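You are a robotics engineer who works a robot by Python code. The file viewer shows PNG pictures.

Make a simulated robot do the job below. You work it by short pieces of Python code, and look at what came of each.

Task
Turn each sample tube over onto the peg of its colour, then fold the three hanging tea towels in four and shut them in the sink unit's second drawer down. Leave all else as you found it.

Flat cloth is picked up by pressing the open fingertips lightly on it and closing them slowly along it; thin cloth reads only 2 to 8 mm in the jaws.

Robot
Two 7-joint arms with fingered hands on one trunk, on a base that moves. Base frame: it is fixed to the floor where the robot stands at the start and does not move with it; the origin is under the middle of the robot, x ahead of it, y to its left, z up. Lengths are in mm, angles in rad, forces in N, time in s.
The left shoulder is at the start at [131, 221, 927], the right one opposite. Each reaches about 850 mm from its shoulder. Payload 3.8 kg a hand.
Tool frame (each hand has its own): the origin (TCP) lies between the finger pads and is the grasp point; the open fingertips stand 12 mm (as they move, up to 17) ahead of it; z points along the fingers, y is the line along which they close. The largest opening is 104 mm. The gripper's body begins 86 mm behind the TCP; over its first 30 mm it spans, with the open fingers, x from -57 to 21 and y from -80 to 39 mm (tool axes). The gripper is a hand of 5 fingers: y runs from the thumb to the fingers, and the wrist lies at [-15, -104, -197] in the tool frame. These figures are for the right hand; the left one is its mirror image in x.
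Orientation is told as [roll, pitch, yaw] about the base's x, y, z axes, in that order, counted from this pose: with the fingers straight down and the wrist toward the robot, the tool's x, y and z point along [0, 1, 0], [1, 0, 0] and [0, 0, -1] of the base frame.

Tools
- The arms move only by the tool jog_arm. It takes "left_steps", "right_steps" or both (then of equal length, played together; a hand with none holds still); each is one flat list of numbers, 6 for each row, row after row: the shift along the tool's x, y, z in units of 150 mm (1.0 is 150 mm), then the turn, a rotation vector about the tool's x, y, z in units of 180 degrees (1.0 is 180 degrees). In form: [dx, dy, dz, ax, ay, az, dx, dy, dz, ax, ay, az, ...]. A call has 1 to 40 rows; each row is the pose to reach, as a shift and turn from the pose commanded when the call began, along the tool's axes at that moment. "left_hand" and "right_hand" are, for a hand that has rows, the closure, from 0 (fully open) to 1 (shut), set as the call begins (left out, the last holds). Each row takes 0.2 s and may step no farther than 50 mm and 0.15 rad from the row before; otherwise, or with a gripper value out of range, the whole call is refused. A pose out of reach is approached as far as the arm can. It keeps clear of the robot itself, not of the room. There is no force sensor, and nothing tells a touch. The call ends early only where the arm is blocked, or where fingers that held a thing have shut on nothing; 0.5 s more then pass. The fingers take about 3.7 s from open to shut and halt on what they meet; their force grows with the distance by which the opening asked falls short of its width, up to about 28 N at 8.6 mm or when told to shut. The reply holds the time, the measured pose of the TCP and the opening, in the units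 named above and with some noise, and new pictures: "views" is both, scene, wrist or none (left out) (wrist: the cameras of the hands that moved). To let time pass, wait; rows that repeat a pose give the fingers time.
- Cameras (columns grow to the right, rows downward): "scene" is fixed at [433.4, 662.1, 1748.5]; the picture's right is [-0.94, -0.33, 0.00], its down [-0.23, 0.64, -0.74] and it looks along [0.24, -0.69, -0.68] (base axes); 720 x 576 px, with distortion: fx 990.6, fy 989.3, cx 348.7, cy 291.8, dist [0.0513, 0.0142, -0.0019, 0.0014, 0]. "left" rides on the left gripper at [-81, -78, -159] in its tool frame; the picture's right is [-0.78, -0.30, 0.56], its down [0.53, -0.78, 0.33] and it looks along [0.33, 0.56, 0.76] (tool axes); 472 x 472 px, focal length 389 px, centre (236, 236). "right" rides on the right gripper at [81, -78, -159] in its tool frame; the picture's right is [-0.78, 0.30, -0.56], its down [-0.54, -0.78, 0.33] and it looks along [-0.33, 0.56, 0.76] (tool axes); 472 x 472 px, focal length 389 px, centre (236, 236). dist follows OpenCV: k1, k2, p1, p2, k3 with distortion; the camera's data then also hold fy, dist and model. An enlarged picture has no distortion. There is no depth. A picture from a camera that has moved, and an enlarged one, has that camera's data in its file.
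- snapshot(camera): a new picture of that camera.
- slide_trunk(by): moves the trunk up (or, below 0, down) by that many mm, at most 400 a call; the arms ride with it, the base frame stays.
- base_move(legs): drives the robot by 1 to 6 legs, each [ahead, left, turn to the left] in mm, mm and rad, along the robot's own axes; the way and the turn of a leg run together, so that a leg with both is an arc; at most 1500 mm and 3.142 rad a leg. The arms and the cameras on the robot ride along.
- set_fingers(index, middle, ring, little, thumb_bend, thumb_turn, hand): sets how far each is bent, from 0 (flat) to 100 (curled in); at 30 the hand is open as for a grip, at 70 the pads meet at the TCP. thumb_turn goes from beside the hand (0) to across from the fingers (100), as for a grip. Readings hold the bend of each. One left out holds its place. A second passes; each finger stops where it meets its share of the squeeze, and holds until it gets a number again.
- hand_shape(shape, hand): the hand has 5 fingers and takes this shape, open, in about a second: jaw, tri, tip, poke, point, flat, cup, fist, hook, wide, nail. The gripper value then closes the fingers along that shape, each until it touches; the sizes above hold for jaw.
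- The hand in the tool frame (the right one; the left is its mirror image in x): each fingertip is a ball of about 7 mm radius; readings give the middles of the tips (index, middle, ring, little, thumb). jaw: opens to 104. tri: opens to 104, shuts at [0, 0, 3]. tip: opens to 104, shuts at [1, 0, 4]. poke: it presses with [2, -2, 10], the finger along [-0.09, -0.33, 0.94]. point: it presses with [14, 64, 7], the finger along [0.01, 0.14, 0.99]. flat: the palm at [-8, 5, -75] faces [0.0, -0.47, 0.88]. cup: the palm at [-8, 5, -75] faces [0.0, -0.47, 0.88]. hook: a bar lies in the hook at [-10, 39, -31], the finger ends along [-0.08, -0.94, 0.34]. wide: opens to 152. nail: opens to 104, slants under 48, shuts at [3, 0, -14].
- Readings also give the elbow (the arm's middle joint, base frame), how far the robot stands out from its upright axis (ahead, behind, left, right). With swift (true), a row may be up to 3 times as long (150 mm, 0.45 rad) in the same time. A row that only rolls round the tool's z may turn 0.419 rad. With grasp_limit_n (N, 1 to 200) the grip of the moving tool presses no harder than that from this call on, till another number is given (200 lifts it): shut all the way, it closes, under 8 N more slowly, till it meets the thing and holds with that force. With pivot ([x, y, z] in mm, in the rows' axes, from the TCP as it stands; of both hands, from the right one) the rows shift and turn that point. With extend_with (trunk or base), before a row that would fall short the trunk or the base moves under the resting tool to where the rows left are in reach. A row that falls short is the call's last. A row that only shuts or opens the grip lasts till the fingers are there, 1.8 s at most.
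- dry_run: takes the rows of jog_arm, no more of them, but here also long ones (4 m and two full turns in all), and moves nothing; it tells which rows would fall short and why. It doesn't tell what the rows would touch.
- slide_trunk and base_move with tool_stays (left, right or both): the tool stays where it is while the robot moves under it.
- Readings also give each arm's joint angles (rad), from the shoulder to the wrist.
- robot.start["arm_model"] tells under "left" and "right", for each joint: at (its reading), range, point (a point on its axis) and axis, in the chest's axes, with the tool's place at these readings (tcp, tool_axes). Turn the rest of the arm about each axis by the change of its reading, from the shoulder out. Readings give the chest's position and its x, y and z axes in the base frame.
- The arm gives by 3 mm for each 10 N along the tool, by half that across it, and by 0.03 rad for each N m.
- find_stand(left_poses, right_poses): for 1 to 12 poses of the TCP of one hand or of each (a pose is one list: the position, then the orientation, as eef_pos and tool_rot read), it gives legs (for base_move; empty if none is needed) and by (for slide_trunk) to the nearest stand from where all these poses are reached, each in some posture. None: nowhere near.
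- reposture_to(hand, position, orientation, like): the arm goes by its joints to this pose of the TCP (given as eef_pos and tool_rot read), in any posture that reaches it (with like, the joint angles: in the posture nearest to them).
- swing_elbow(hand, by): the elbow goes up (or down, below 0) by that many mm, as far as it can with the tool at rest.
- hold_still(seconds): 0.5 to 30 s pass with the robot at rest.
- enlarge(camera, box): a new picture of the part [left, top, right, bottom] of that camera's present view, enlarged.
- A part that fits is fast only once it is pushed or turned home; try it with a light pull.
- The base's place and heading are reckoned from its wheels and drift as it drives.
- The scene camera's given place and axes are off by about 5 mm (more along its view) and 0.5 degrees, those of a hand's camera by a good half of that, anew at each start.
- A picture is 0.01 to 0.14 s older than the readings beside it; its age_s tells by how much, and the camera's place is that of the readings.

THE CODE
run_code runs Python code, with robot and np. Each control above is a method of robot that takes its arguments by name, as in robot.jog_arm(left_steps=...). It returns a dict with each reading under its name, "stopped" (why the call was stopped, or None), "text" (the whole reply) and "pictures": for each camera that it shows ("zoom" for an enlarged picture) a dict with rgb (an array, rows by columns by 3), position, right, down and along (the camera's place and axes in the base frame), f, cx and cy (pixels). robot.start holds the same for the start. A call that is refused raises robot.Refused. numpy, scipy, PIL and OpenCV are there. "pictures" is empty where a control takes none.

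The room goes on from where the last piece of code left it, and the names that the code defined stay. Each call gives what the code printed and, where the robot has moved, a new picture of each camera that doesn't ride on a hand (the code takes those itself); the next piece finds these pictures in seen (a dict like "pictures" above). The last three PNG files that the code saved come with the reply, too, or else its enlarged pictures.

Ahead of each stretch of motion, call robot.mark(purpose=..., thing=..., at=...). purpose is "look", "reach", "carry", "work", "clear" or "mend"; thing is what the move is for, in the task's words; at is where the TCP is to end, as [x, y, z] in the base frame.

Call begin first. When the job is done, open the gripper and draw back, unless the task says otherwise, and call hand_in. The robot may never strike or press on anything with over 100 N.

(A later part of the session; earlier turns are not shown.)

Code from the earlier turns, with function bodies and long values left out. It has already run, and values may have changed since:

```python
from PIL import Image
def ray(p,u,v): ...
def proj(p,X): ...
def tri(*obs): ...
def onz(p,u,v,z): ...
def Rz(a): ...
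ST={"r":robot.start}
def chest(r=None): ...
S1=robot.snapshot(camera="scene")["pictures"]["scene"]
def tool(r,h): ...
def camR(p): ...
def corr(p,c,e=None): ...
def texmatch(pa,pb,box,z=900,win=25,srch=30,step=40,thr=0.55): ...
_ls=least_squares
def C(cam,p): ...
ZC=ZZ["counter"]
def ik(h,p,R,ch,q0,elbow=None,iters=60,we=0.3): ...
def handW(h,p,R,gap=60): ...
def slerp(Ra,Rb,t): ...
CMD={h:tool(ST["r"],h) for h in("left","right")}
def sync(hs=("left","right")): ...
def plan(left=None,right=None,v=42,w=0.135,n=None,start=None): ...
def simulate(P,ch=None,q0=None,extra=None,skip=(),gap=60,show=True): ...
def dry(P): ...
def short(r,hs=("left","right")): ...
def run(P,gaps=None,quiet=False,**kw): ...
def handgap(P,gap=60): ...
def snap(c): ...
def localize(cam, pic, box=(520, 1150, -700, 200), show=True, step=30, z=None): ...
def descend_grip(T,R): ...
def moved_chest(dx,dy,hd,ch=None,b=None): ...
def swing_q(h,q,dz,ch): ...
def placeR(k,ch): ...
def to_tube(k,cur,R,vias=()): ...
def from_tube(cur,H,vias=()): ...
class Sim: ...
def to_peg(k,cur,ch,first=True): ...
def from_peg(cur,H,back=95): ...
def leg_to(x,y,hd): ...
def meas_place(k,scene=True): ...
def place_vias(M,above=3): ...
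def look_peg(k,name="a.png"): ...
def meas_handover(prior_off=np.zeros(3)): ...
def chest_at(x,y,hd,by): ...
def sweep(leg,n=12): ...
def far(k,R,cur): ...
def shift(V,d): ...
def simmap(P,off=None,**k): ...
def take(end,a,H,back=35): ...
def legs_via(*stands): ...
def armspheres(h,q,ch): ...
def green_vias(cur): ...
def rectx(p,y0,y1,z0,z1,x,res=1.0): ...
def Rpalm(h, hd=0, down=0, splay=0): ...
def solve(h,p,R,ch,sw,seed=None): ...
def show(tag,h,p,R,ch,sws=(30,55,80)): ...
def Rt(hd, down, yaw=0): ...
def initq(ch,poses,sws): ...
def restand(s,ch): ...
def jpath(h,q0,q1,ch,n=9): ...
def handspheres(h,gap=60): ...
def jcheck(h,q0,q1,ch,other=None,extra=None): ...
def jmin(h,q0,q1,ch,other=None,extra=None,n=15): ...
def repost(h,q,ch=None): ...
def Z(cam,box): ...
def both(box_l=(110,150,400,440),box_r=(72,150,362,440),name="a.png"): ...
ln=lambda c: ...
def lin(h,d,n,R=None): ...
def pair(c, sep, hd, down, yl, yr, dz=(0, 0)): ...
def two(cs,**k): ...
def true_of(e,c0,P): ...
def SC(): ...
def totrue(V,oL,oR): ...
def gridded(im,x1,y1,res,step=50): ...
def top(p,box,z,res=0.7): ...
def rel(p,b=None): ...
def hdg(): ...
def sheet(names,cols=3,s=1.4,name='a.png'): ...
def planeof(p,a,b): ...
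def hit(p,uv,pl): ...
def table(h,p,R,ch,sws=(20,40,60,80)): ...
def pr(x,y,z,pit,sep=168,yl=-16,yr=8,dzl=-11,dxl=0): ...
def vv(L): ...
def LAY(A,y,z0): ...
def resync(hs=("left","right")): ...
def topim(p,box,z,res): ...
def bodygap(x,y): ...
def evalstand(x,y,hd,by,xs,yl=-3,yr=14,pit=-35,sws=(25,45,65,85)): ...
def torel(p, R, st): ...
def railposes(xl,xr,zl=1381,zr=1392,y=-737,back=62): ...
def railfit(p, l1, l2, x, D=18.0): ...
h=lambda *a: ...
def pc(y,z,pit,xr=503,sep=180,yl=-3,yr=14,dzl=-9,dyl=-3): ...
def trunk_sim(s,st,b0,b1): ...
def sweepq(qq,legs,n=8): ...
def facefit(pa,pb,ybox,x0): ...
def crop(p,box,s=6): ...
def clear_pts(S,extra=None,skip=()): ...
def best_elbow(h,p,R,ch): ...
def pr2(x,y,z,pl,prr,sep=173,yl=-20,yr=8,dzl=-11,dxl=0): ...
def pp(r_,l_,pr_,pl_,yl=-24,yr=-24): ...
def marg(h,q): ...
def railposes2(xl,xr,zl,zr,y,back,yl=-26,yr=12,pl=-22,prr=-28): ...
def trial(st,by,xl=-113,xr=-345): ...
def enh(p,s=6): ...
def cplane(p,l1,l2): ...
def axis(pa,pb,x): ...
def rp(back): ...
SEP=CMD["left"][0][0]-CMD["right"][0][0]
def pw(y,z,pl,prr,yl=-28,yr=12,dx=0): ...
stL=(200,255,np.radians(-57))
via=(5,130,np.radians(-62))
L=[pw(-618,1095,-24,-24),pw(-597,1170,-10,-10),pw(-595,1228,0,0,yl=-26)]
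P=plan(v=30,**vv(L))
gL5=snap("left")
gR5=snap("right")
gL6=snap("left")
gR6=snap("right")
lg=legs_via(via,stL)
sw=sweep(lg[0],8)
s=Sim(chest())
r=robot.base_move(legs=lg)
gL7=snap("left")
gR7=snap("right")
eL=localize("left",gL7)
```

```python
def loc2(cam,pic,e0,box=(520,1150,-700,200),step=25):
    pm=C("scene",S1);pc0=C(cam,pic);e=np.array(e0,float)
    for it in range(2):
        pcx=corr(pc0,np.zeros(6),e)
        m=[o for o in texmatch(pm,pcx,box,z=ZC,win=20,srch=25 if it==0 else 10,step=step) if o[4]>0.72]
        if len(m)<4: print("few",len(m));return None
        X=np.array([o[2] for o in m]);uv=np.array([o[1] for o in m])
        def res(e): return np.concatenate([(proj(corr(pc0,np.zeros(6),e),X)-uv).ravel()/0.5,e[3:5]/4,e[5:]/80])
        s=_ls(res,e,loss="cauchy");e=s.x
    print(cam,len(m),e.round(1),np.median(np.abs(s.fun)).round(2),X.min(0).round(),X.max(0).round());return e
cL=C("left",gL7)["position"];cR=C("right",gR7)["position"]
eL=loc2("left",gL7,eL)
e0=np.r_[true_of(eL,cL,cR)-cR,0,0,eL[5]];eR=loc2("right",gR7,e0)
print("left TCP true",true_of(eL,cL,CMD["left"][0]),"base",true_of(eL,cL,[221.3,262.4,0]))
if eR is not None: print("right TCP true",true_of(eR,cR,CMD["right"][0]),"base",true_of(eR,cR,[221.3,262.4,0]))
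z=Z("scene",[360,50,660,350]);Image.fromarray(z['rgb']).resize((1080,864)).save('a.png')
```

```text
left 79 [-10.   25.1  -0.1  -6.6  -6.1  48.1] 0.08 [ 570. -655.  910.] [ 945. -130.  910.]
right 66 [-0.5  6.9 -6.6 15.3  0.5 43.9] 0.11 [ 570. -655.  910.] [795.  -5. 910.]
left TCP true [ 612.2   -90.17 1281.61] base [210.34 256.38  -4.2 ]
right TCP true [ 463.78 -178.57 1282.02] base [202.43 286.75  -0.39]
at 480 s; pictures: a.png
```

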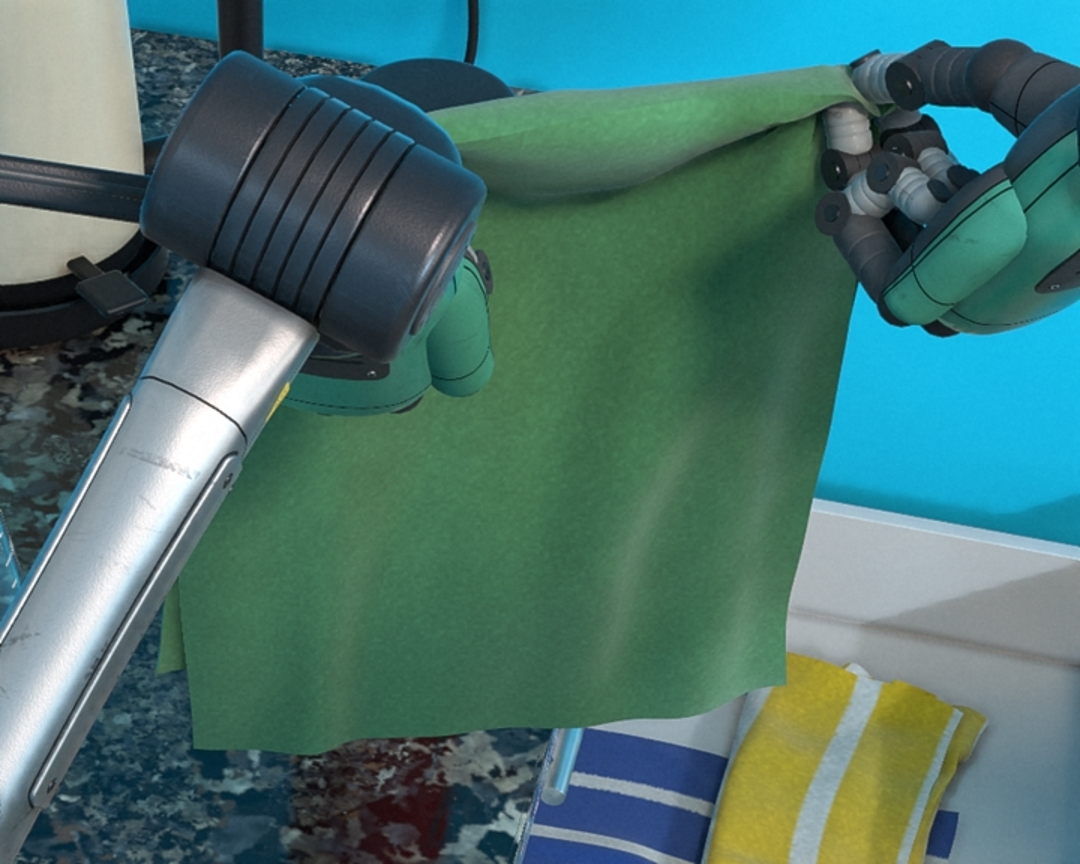

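```python
gSz=z;k=720/1080
gLz=corr(Z("left",[130,0,250,120]),np.zeros(6),eL);gRz=corr(Z("right",[250,10,370,130]),np.zeros(6),eR)
sheet([gLz,gRz],2,1.0,'a.png');print(gSz['rgb'].shape)
```

```text
(579, 720, 3)
at 480 s; pictures: a.png
```

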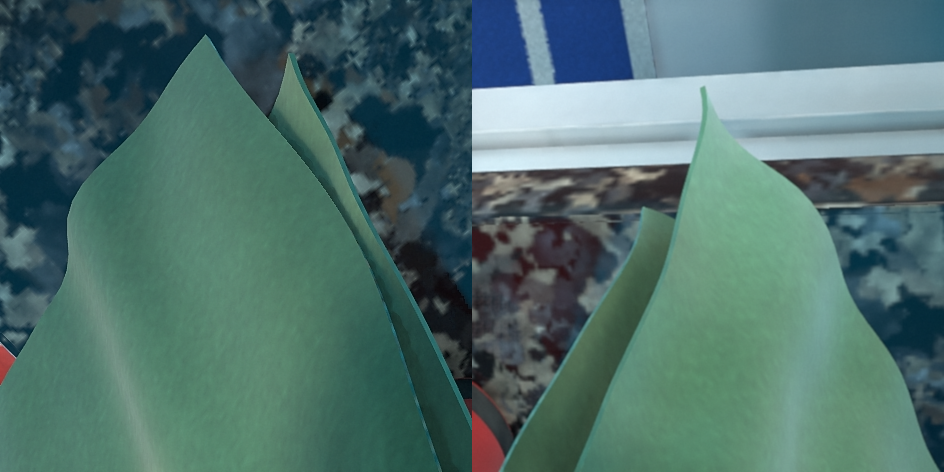

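```python
kx=720/1080;ky=579/864
print("front left",tri((gSz,194*kx,749*ky),(gLz,205,35)))
print("back left",tri((gSz,156*kx,674*ky),(gLz,290,52)))
print("front right",tri((gSz,786*kx,684*ky),(gRz,231,87)))
for zz in (1000,1010,1020,1030): print("back right",onz(gRz,170,207,zz).round())
```

```text
front left (array([ 650.84,  -87.52, 1016.87]), [0.2, 0.2])
back left (array([ 664.61,  -81.54, 1055.41]), [0.4, 0.4])
front right (array([ 448.48, -185.81, 1025.49]), [0.4, 0.4])
back right [ 490. -206. 1000.]
back right [ 484. -204. 1010.]
back right [ 479. -202. 1020.]
back right [ 473. -199. 1030.]
at 480 s; pictures: none, as the robot has not moved
```

```python
YAW=0.046;pRt=CMD["right"][0].copy();pRT=np.array([463.8,-178.6,1282.0])
def told(p,dz):
    q=Rz(-YAW)@(np.array(p,float)-pRT)+pRt;q[2]=p[2]+dz;return q
def lp(y,z,pit,xr=498,yl=-16,yr=12,sep=172,dyl=0):
    h=-90-np.degrees(YAW)
    return (told([xr+sep,y+dyl,z],-1.5),Rt(h,pit,yl)),(told([xr,y,z],7.5),Rt(h,pit,yr))
s=Sim(chest())
mid=[( (CMD[h][0]+p[0])/2+[0,0,10], slerp(CMD[h][1],p[1],.5)) for h,p in zip(("left","right"),lp(-198,1228,24))]
P=s.go("hover",gap=5,v=25,**vv([lp(-198,1228,24)]))
print([round(np.linalg.norm(a[0]-b[0]),1) for a,b in zip(P["left"],P["right"])])
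P2=s.go("lay",gap=5,v=20,**vv([lp(*a) for a in[(-180,1178,30),(-85,1100,38),(55,960,42),(105,936,42)]]))
Q={h:P[h]+P2[h] for h in P};print(len(Q["left"]));o=dry(Q);print(handgap(Q,5))
```

```text
hover: left 7 rows; hand (48, 'wallcab:2', 2) arm (71, 'wallcab:12', 6) err 0.0 jm 0.39 q [ 1.25  0.38 -0.68  1.1  -1.94  1.62 -0.36] elbow [ 638.  200. 1266.]
right 7 rows; hand (123, 'thermos18', 6) arm (295, 'wallcab:13', 6) err 0.2 jm 0.03 q [ 1.27  0.15 -0.97  1.55  0.63 -1.98 -1.73] elbow [ 185. -115. 1259.]
[np.float64(171.3), np.float64(168.5), np.float64(166.7), np.float64(166.5), np.float64(168.0), np.float64(170.5), np.float64(172.2)]
lay: left 23 rows; hand (2, 'slab:15', 22) arm (72, 'wallcab:12', 0) err 0.0 jm 0.31 q [ 0.27  1.13 -0.58  1.82 -1.8   1.29 -0.41] elbow [ 660.  468. 1206.]
right 23 rows; hand (18, 'slab:18', 22) arm (205, 'slab:13', 22) err 0.0 jm 0.03 q [ 0.66 -0.12 -1.4   1.58  0.39 -1.73 -1.19] elbow [ 195.   17. 1109.]
30
DRY: every row is in reach
(83, 4)
at 480 s; pictures: scene
```

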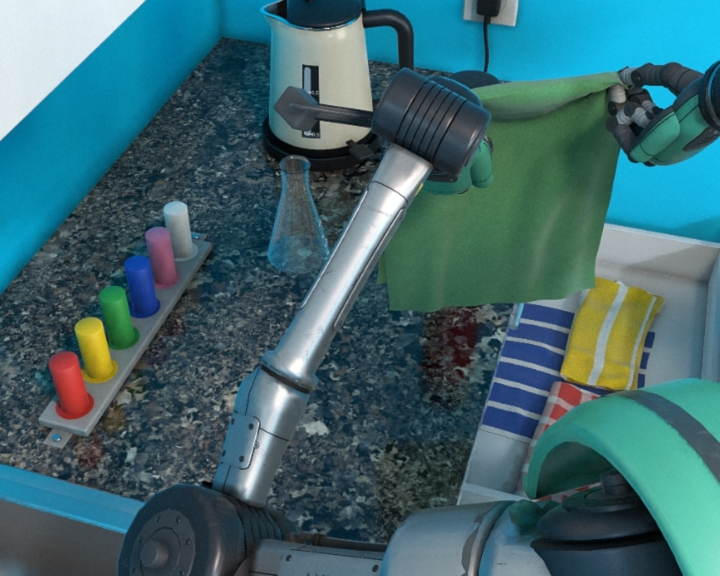

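```python
def truep(S):
    S=S.copy();S[:,:3]=(S[:,:3]-pRt)@Rz(YAW).T+pRT+[0,0,7.5];return S
H=lp(-198,1228,24)
mid=[((CMD[h][0]*.55+p[0]*.45)+[d,0,-12], slerp(CMD[h][1],p[1],.3)) for h,p,d in zip(("left","right"),H,(3,-2))]
P=plan(v=22,**vv([mid,H]))
print([round(float(np.linalg.norm(a[0]-b[0])),1) for a,b in zip(P["left"],P["right"])])
q=np.array(ST["r"]["left_joint angles"]);out=[]
for p,R in P["left"]:
    q,e=ik("left",p,R,chest(),q);out.append((clear_pts(truep(handW("left",p,R,5))),clear_pts(truep(armspheres("left",q,chest())))))
print(out);o=dry(P)
robot.mark(purpose="carry",thing="green tea towel",at=lp(105,936,42)[1][0].round().tolist())
if min(min(a[0],b[0]) for a,b in out)>35 and "every row" in o["text"]:
    r=run(P)
    gL8=snap("left");gR8=snap("right");sheet([gL8,gR8],2,1.5,'a.png')
    cL=C("left",gL8)["position"];cR=C("right",gR8)["position"]
    f=lambda c,dz:np.r_[truep(c[None].copy())[0]-c+[0,0,dz],0,0,46]
    eL=loc2("left",gL8,f(cL,0));eR=loc2("right",gR8,f(cR,-7.5))
    if eL is not None: print("left TCP true",true_of(eL,cL,tool(r,"left")[0]))
    if eR is not None: print("right TCP true",true_of(eR,cR,tool(r,"right")[0]))
```

```text
[171.6, 169.3, 167.3, 166.4, 166.7, 168.1, 170.5, 172.2]
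[((94, 'wallcab:2'), (177, 'wallcab:11')), ((84, 'wallcab:2'), (166, 'wallcab:12')), ((72, 'wallcab:2'), (151, 'wallcab:13')), ((59, 'wallcab:2'), (131, 'wallcab:13')), ((46, 'wallcab:2'), (108, 'wallcab:13')), ((50, 'wallcab:2'), (83, 'wallcab:13')), ((67, 'wallcab:0'), (71, 'wallcab:13')), ((65, 'wallcab:0'), (68, 'wallcab:12'))]
DRY: every row is in reach
t 482.1 stopped None chest [206.0, 286.3, 1333.3] base [221.2, 262.3, -0.984]
   left [667.4, -223.1, 1226.2] [0.274, 1.152, 1.522] gap 0.0 elb [637.9, 200.1, 1266.3] q [1.253, 0.379, -0.674, 1.108, -1.941, 1.618, -0.361]
   right [495.5, -214.7, 1235.7] [-0.202, 1.15, 1.53] gap 3.8 elb [181.9, -121.2, 1270.1] q [1.307, 0.169, -1.021, 1.546, 0.693, -1.957, -1.695]
left 83 [-0.7 30.7  1.  -6.  -2.1 47.6] 0.08 [ 570. -655.  910.] [795.  20. 910.]
right 69 [-1.6  9.4 -6.8 12.1 -1.8 39.2] 0.09 [ 570. -655.  910.] [1095.   -5.  910.]
left TCP true [ 671.17 -198.97 1227.48]
right TCP true [ 497.92 -199.42 1227.95]
at 482 s; pictures: scene, left.png, right.png, a.png
```

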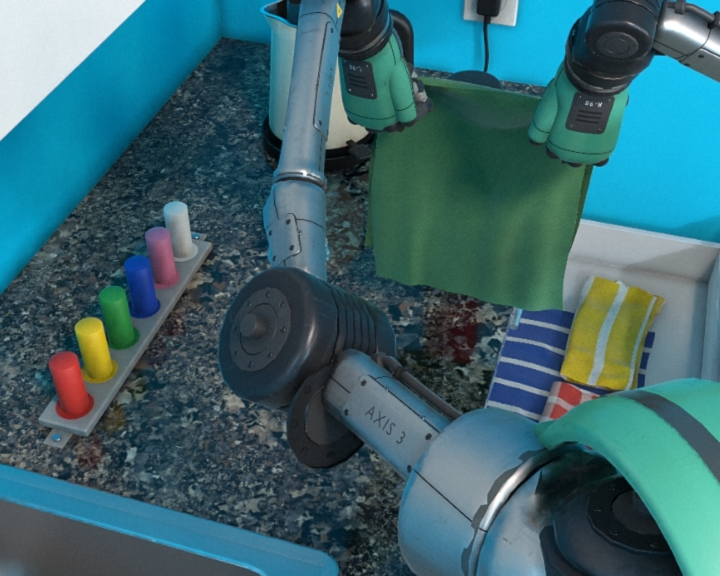

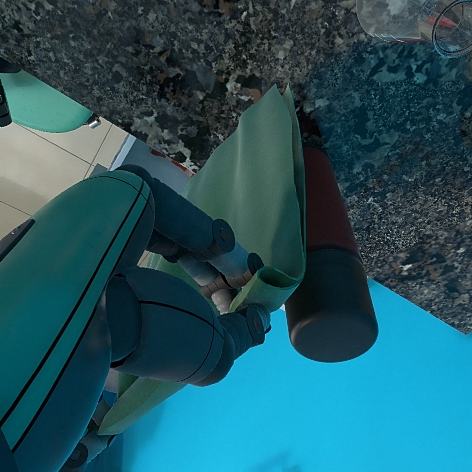

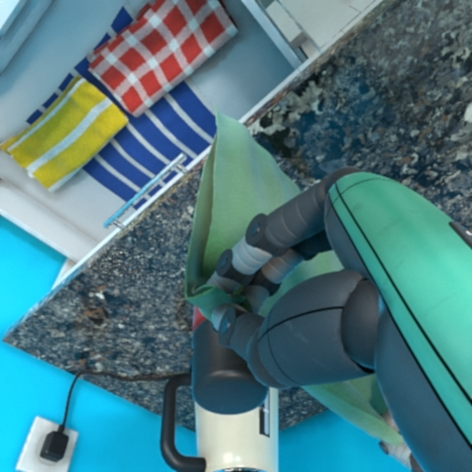

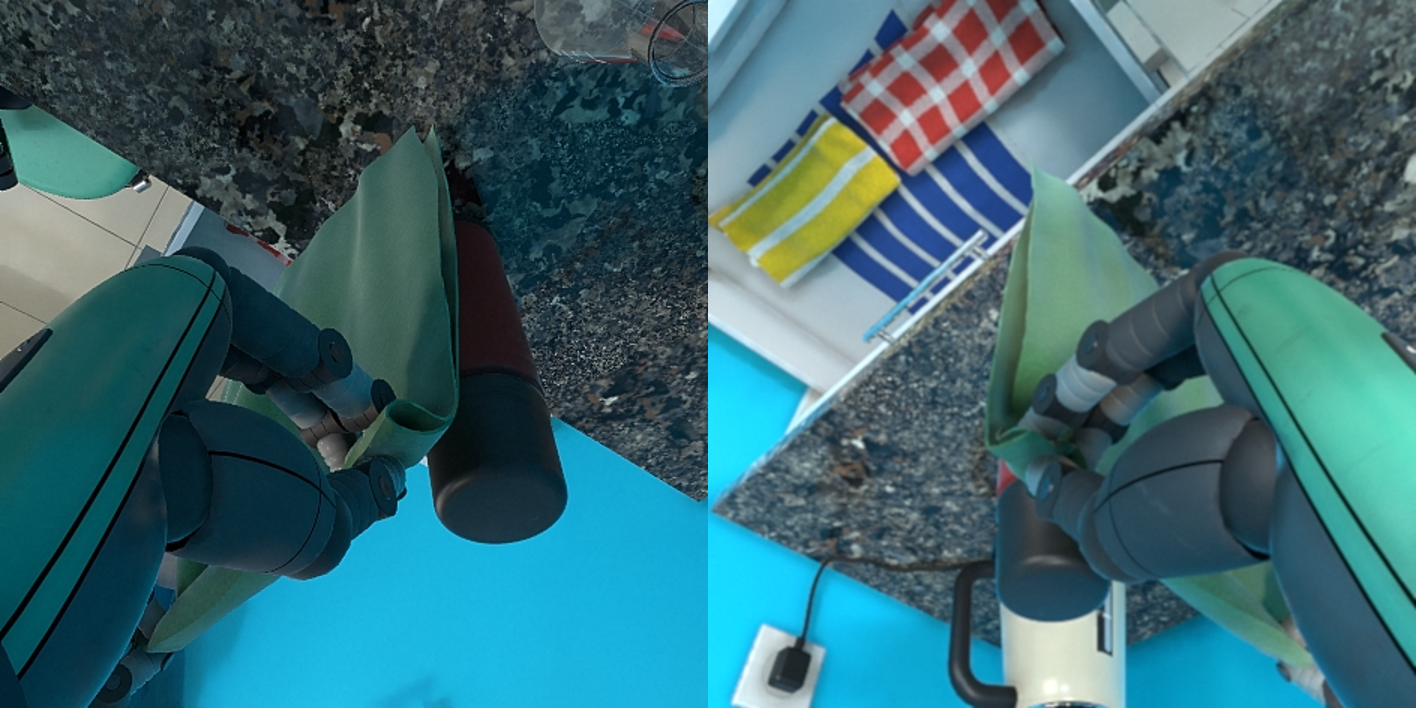

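```python
gSz=Z("scene",[350,150,610,358]);gLz=corr(Z("left",[230,60,330,160]),np.zeros(6),eL);gRz=corr(Z("right",[160,95,280,215]),np.zeros(6),eR)
im=Image.new('RGB',(720+472,944));im.paste(Image.fromarray(gSz['rgb']),(0,0));im.paste(Image.fromarray(gLz['rgb']),(720,0));im.paste(Image.fromarray(gRz['rgb']),(720,472));im.save('a.png');print(gSz['rgb'].shape)
```

```text
(579, 720, 3)
at 485 s; pictures: a.png
```

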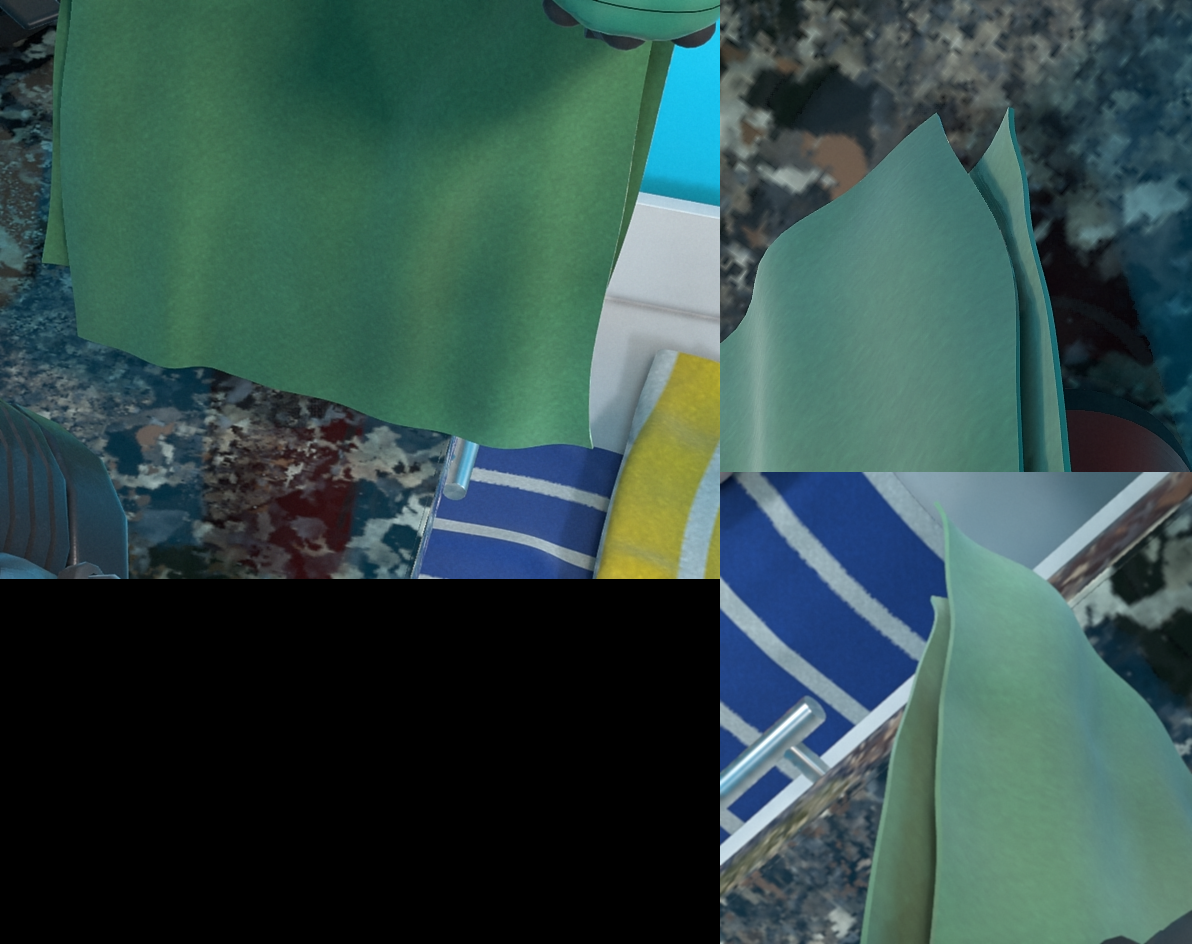

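```python
FL=tri((gSz,79,337),(gLz,217,113));BL=tri((gSz,43,262),(gLz,290,107));FR=tri((gSz,592,447),(gRz,217,28));print(FL,BL,FR)
o2,d2=ray(gRz,212,124)
# earlier ray, carried over with the towel
pA=onz(corr(C("right",gR7),np.zeros(6),np.array([-0.5,6.9,-6.6,15.3,0.5,43.9])),250+170*120/472,10+207*120/472,1000);o1=C("right",gR7)["position"]+[-0.5,6.9,-6.6]
Q=Rz(-np.arctan2(88.4,148.4));F0=np.array([448.5,-185.8,1025.5])
o1n=Q@(o1-F0)+FR[0];d1=Q@(pA-o1);d1/=np.linalg.norm(d1)
for zz in (960,980,1000,1020):
    print(zz,(o2+d2*(zz-o2[2])/d2[2]).round(1),(o1n+d1*(zz-o1n[2])/d1[2]).round(1))
```

```text
(array([ 701.84, -209.52,  958.25]), [0.1, 0.1]) (array([ 719.23, -210.44,  995.24]), [0.3, 0.3]) (array([ 476.76, -197.64,  971.74]), [0.2, 0.2])
960 [ 498.  -218.9  960. ] [ 496.2 -229.9  960. ]
980 [ 492.2 -213.1  980. ] [ 489.  -220.3  980. ]
1000 [ 486.5 -207.4 1000. ] [ 481.9 -210.8 1000. ]
1020 [ 480.7 -201.7 1020. ] [ 474.7 -201.2 1020. ]
at 485 s; pictures: none, as the robot has not moved
```

```python
L=[lp(-182,1182,30,xr=504),lp(-88,1102,38,xr=504),lp(55,962,42,xr=501),lp(95,945,42,xr=499)]
P=plan(v=20,**vv(L));simulate(P,gap=5);o=dry(P)
r=run(P)
gL9=snap("left");gR9=snap("right");sheet([gL9,gR9],2,1.5,'a.png')
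```

```text
left 23 rows; hand (11, 'slab:15', 22) arm (71, 'wallcab:12', 0) err 0.0 jm 0.31 q [ 0.31  1.11 -0.58  1.81 -1.81  1.33 -0.4 ] elbow [ 661.  461. 1202.]
right 23 rows; hand (26, 'slab:18', 22) arm (214, 'slab:13', 22) err 0.0 jm 0.06 q [ 0.73 -0.09 -1.41  1.6   0.47 -1.72 -1.16] elbow [ 198.    1. 1120.]
DRY: every row is in reach
t 492.7 stopped None chest [205.9, 286.0, 1333.6] base [221.2, 262.3, -0.984]
   left [682.2, 69.7, 942.8] [0.285, 0.842, 1.529] gap 0.0 elb [660.0, 461.1, 1203.0] q [0.305, 1.108, -0.578, 1.805, -1.801, 1.325, -0.407]
   right [509.3, 76.8, 952.8] [-0.209, 0.839, 1.526] gap 3.8 elb [218.1, -36.8, 1167.9] q [0.972, -0.08, -1.606, 1.599, 0.719, -1.6, -0.981]
at 493 s; pictures: scene, left.png, right.png, a.png
```

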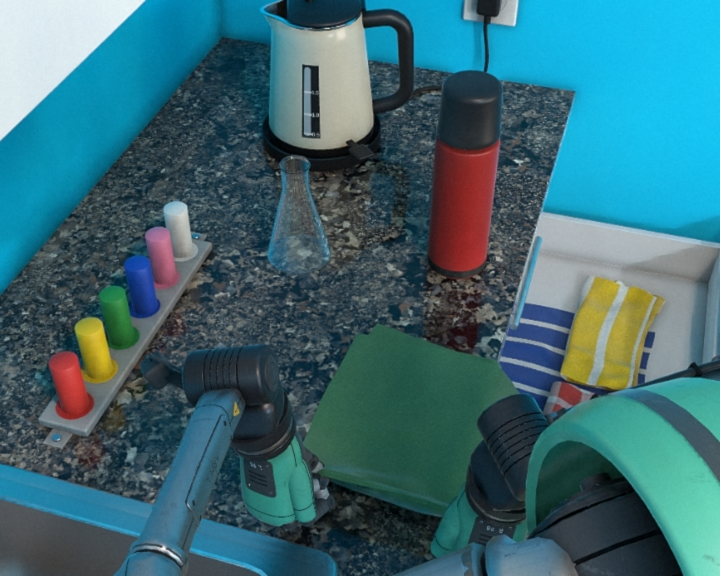

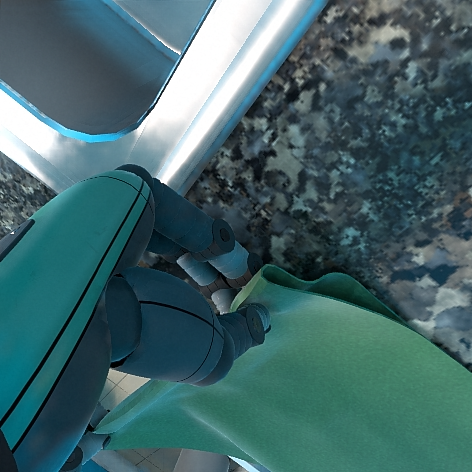

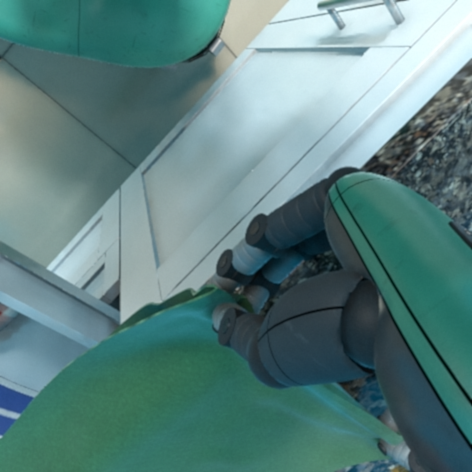

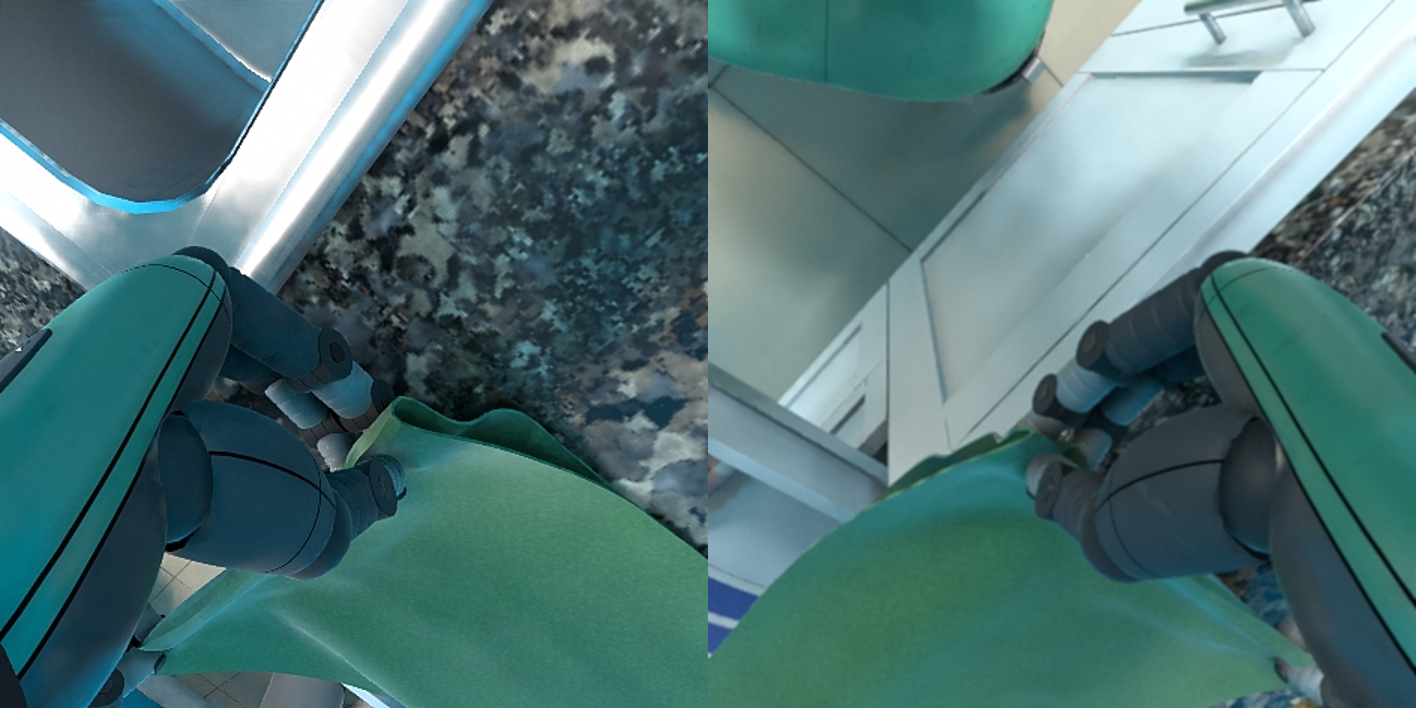

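```python
gSz=Z("scene",[290,300,540,500])
im=topim(gSz,(440,760,-240,140),912,0.4);print(im.shape)
Image.fromarray(im).save('a.png');Image.fromarray(gSz['rgb']).save('b.png')
```

```text
(800, 950, 3)
at 494 s; pictures: a.png, b.png
```

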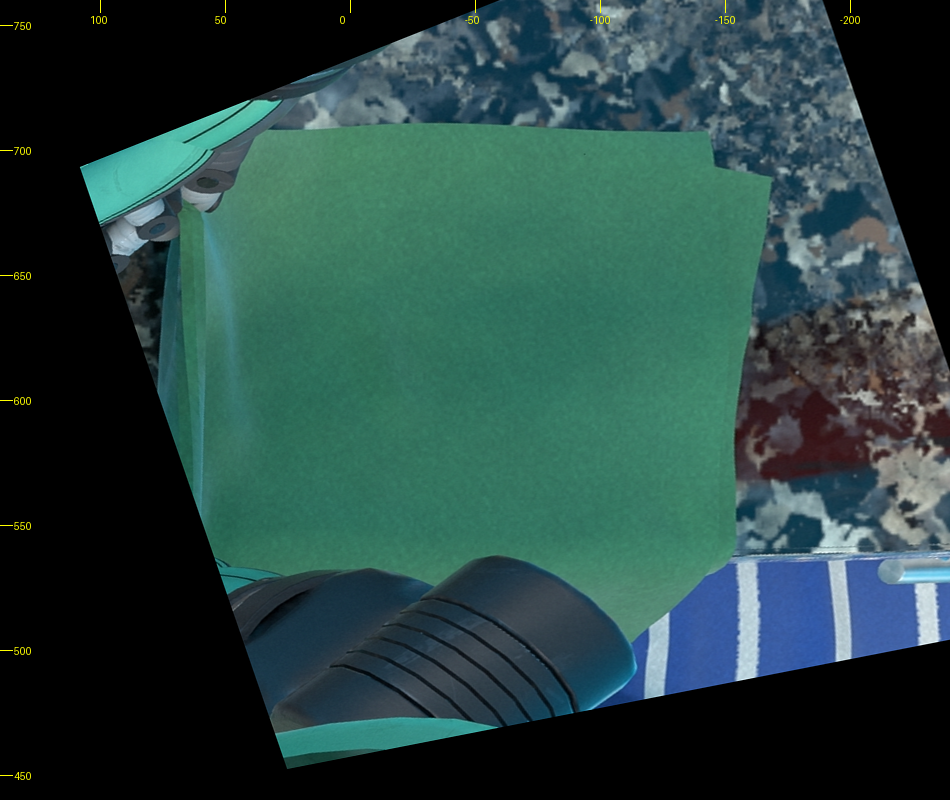

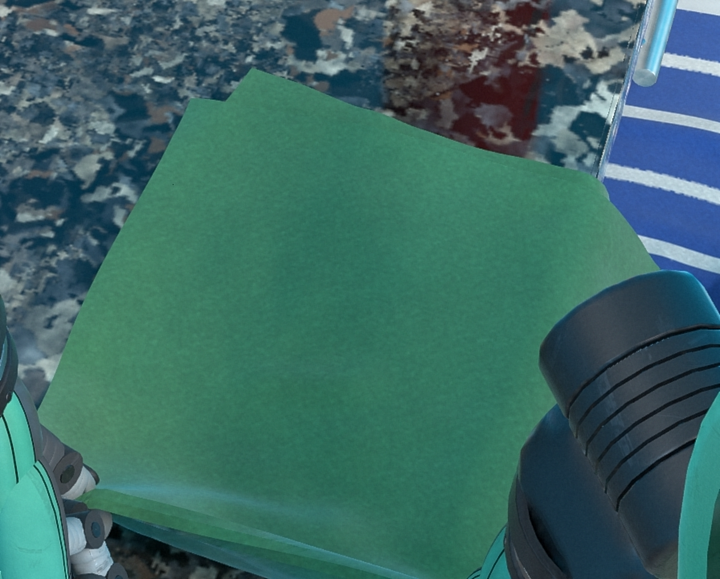

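```python
E=lp(103,936,42,xr=502)
P1=plan(v=8,**vv([E]));
e={h:P1[h][-1] for h in P1}
P2={h:[(e[h][0]+np.array([0,1,4])*t,e[h][1]) for t in np.linspace(0,1,6)[1:]] for h in e}
e2={h:P2[h][-1] for h in P1}
P3=plan(v=14,start=e2,**vv([lp(130,950,42,xr=502),lp(132,1005,42,xr=502)]))
Q={h:P1[h]+P2[h]+P3[h] for h in P1};simulate(Q,gap=24);o=dry(Q)
if "every row" in o["text"]:
    r=run(P1)
    robot.mark(purpose="clear",thing="green tea towel",at=P3["right"][-1][0].round().tolist())
    r=run({h:P2[h]+P3[h] for h in P1},gaps={"left":24,"right":24})
    gL10=snap("left");gR10=snap("right");sheet([gL10,gR10],2,1.5,'a.png')
    gSz=Z("scene",[280,300,560,524]);Image.fromarray(topim(gSz,(440,760,-240,140),912,0.4)).save('b.png')
```

```text
left 16 rows; hand (-5, 'slab:15', 2) arm (117, 'wallcab:6', 15) err 0.0 jm 0.54 q [ 0.21  1.36 -0.46  1.97 -1.61  1.3  -0.39] elbow [ 670.  498. 1266.]
right 16 rows; hand (10, 'slab:18', 2) arm (204, 'slab:13', 2) err 0.0 jm 0.22 q [ 1.01 -0.18 -1.54  1.65  0.77 -1.75 -0.92] elbow [ 244.  -22. 1183.]
DRY: every row is in reach
t 494.7 stopped None chest [206.0, 286.2, 1333.6] base [221.2, 262.3, -0.984]
   left [685.9, 78.1, 934.4] [0.283, 0.841, 1.529] gap 0.0 elb [660.0, 466.9, 1205.0] q [0.278, 1.126, -0.576, 1.796, -1.792, 1.295, -0.428]
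   right [512.9, 85.3, 944.1] [-0.208, 0.841, 1.525] gap 3.8 elb [222.8, -29.0, 1165.0] q [0.956, -0.108, -1.623, 1.562, 0.705, -1.587, -0.974]
t 498.4 stopped None chest [206.0, 286.1, 1333.1] base [221.2, 262.3, -0.984]
   left [687.0, 106.7, 1003.4] [0.283, 0.841, 1.527] gap 22.4 elb [670.0, 497.9, 1268.0] q [0.213, 1.367, -0.461, 1.97, -1.599, 1.288, -0.391]
   right [514.2, 113.7, 1012.7] [-0.21, 0.839, 1.526] gap 25.3 elb [245.9, -26.0, 1188.9] q [1.042, -0.18, -1.557, 1.651, 0.799, -1.735, -0.902]
at 498 s; pictures: scene, right.png, a.png, b.png
```

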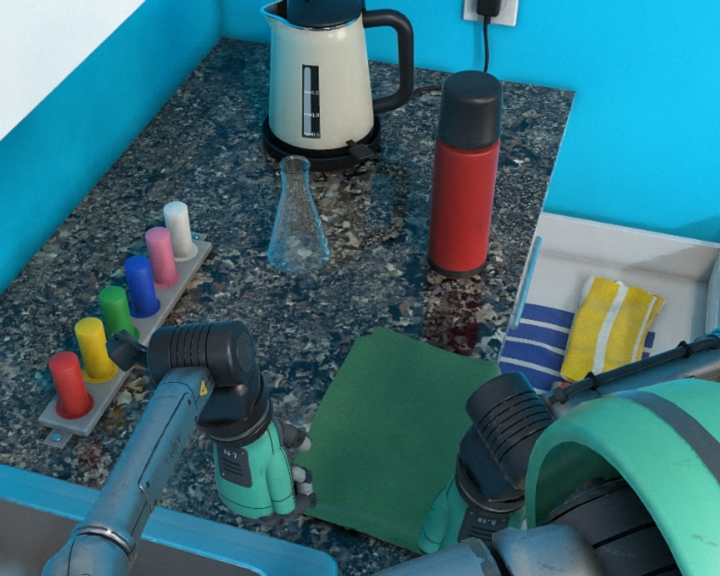

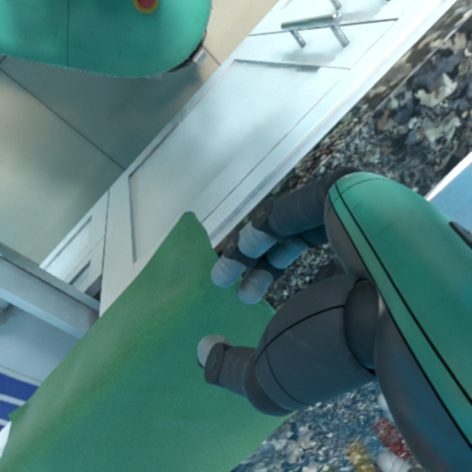

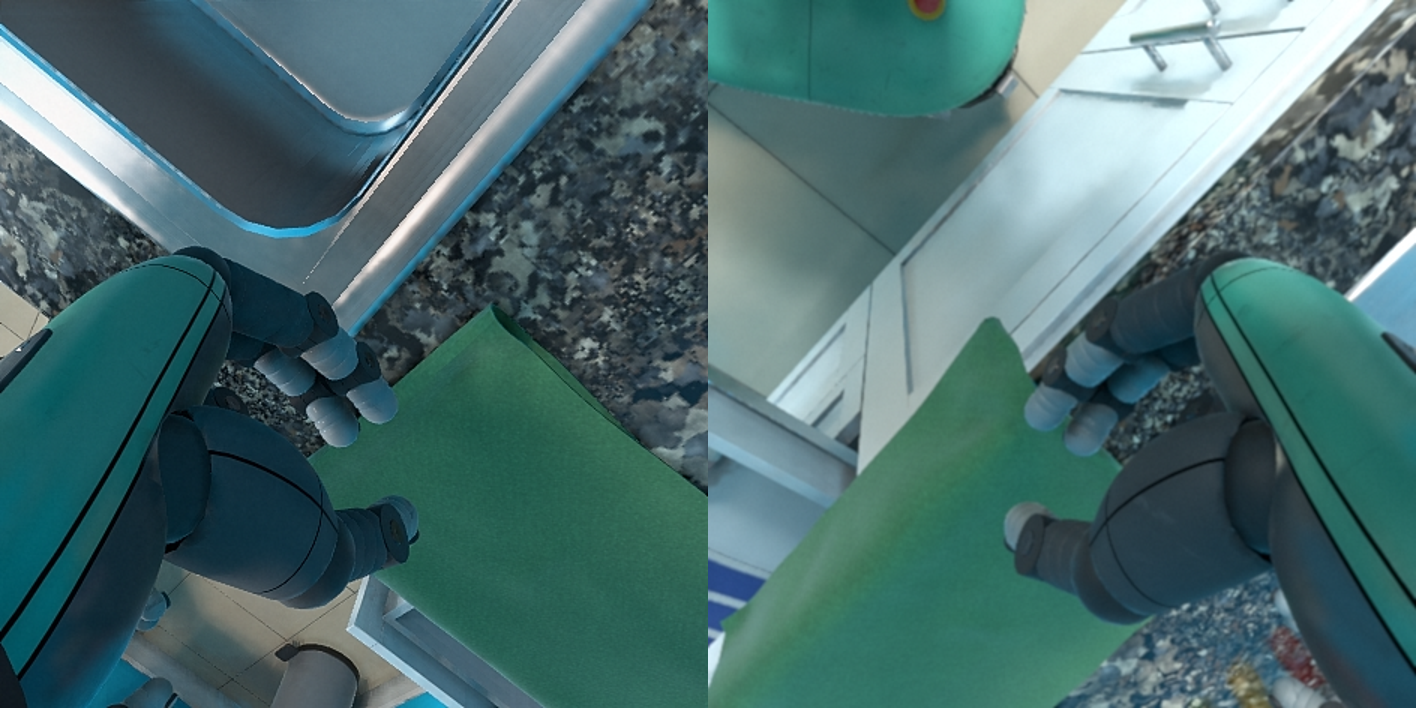

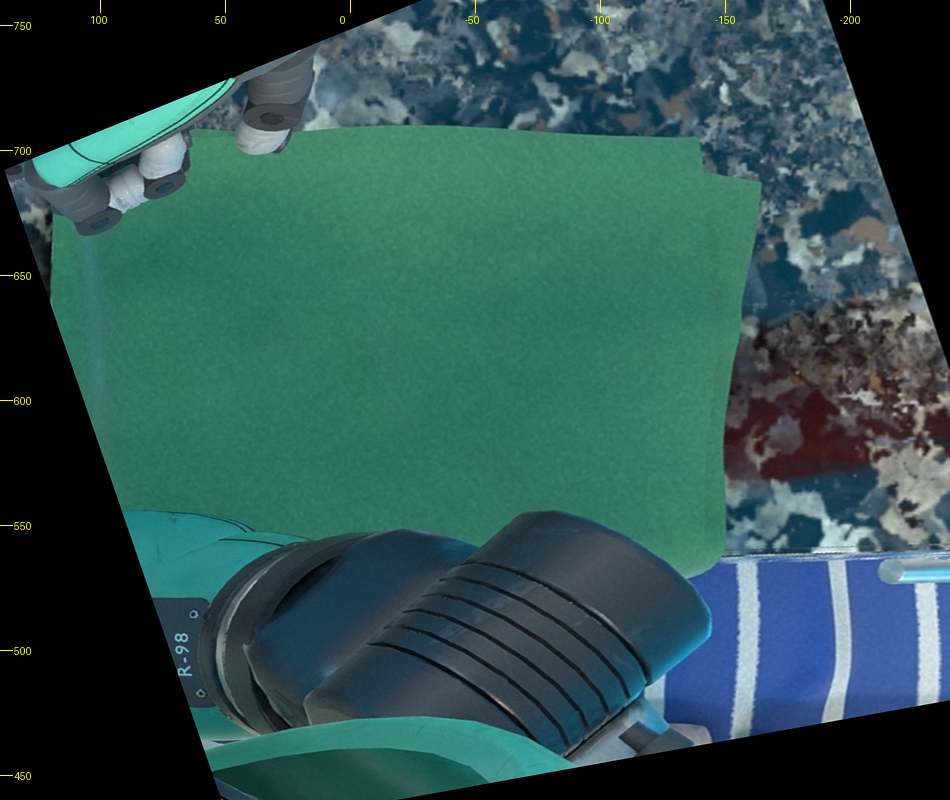

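```python
for n in ("L55","R55","L56","R56","L57","R57"):
    p=globals()[n];R=camR(p);print(n,np.round(p["position"]),np.round(p["along"],2))
sheet(["L55","L56","L57","R55","R56","R57"],3,1.1,'a.png')
import linecache
srcs=sorted([k for k in linecache.cache if k.startswith("code")],key=lambda k:int(k[4:]))
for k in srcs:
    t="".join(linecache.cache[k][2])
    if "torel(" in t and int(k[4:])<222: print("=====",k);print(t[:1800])
```

```text
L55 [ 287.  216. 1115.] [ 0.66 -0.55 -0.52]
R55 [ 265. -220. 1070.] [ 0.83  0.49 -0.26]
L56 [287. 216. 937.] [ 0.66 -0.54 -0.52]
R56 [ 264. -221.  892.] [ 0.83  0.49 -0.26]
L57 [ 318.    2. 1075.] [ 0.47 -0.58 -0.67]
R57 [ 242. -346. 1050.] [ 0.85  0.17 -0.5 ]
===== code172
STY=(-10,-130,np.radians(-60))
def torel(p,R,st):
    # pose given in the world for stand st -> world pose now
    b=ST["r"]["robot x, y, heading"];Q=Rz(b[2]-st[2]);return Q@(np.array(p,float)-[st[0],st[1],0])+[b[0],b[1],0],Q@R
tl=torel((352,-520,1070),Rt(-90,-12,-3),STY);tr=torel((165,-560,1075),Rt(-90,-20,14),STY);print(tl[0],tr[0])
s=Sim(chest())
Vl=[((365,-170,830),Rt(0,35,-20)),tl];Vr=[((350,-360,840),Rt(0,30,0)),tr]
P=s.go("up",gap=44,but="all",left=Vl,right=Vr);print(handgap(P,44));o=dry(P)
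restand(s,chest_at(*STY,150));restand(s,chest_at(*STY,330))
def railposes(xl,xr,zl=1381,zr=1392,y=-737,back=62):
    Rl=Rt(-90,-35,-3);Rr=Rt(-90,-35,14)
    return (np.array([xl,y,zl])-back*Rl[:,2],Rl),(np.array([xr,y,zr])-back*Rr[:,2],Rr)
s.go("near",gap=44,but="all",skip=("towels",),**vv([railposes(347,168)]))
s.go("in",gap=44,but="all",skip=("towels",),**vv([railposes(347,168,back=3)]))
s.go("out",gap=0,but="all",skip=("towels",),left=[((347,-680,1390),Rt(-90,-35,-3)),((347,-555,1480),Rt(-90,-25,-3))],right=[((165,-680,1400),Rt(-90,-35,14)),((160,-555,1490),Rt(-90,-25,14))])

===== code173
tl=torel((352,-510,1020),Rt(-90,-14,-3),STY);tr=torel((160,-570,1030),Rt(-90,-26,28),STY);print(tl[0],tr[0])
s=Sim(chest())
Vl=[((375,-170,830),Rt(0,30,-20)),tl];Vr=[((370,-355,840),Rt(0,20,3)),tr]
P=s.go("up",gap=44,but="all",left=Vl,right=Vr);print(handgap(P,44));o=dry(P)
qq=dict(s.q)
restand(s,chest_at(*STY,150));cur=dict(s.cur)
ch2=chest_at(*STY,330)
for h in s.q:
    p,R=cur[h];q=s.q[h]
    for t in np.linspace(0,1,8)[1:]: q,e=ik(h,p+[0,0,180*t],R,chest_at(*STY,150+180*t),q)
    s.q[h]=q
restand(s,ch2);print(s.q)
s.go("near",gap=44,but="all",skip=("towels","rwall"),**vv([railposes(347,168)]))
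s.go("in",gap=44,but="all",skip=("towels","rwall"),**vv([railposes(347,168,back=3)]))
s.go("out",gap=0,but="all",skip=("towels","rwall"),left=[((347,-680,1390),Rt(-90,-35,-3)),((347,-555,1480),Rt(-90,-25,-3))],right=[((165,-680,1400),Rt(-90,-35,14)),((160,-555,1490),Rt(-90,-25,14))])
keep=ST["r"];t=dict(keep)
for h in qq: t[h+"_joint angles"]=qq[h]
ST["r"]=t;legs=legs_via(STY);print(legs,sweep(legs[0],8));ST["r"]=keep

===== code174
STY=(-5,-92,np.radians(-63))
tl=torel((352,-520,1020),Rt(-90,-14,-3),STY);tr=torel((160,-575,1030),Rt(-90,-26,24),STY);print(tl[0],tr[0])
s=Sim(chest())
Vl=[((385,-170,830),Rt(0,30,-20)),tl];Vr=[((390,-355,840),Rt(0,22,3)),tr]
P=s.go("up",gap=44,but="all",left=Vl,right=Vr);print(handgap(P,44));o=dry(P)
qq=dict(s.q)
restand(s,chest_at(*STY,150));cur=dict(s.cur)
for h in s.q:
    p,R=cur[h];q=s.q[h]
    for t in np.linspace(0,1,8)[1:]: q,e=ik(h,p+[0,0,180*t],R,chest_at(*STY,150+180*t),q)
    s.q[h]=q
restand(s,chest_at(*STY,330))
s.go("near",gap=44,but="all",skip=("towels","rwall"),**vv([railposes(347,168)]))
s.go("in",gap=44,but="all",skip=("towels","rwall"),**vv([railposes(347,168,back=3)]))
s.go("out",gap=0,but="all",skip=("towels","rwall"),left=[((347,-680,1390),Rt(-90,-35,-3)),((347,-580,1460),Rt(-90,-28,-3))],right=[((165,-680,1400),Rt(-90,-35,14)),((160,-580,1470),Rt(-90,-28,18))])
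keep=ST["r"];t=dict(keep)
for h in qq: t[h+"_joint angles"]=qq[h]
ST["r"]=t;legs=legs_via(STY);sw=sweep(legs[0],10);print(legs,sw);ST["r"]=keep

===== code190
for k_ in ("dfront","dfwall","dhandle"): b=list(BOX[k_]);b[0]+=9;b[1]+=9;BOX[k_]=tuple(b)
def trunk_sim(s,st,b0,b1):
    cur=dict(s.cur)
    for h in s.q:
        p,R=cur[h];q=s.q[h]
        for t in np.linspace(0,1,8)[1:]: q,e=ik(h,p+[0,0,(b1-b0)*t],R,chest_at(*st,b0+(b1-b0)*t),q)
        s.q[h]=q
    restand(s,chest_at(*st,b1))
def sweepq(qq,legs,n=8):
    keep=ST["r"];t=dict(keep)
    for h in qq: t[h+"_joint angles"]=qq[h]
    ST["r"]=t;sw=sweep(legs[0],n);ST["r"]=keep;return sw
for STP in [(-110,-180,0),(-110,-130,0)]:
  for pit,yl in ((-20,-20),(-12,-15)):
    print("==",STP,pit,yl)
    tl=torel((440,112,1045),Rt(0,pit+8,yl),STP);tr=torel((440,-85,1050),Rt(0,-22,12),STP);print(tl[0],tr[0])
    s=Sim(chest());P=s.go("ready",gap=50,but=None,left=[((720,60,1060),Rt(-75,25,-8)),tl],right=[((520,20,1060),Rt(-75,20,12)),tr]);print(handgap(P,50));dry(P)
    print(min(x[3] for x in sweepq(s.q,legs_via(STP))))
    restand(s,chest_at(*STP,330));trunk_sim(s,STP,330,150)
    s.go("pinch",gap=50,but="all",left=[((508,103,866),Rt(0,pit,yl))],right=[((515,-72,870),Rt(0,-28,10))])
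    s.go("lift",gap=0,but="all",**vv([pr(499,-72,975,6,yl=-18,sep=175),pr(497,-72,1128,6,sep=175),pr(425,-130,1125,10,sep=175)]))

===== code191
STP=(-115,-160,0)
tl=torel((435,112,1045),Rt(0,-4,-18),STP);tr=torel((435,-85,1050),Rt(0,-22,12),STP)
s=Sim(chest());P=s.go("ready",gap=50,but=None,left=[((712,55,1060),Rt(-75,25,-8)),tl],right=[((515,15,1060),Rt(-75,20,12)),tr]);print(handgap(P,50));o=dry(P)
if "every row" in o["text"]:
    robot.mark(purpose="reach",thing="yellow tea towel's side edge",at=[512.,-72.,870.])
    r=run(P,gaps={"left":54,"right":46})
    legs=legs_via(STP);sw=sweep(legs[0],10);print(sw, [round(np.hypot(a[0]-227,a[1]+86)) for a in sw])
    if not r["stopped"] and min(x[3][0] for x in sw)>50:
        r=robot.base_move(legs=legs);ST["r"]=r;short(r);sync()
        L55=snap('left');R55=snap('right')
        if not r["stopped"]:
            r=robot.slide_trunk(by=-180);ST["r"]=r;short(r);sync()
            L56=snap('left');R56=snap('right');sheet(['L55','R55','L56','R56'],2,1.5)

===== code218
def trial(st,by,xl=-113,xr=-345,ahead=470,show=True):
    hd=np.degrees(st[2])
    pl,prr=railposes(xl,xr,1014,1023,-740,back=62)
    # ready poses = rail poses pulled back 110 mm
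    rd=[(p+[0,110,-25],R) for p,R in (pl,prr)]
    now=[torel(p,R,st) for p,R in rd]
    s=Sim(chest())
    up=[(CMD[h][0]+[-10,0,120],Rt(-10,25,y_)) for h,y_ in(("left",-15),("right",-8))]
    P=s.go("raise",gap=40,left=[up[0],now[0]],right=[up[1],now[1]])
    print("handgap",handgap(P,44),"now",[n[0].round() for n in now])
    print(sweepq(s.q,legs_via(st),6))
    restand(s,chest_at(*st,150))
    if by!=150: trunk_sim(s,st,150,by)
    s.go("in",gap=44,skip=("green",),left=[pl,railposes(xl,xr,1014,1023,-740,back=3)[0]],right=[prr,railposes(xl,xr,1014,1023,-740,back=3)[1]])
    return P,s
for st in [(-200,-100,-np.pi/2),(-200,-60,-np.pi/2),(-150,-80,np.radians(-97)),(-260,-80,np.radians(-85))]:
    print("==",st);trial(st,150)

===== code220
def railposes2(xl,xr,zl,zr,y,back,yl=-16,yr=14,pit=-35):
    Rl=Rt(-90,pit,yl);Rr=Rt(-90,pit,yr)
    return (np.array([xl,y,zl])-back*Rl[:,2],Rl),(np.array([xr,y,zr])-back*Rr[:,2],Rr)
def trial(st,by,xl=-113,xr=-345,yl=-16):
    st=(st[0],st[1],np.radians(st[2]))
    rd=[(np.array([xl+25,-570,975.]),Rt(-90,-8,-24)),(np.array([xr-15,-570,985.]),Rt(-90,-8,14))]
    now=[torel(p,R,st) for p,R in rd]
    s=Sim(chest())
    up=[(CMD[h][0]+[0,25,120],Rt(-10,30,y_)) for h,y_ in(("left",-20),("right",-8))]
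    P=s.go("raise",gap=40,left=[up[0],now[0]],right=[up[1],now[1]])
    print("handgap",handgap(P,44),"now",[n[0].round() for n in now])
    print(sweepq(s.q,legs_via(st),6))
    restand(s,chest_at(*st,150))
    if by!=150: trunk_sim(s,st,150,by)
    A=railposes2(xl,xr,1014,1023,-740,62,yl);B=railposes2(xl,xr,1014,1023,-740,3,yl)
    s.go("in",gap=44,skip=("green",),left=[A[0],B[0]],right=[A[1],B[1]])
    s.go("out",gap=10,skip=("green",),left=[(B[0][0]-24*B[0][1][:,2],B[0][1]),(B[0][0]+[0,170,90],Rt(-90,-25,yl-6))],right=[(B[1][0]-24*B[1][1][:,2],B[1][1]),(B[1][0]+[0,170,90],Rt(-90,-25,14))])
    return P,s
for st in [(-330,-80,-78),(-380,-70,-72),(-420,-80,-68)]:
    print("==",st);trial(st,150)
at 498 s; pictures: a.png
```

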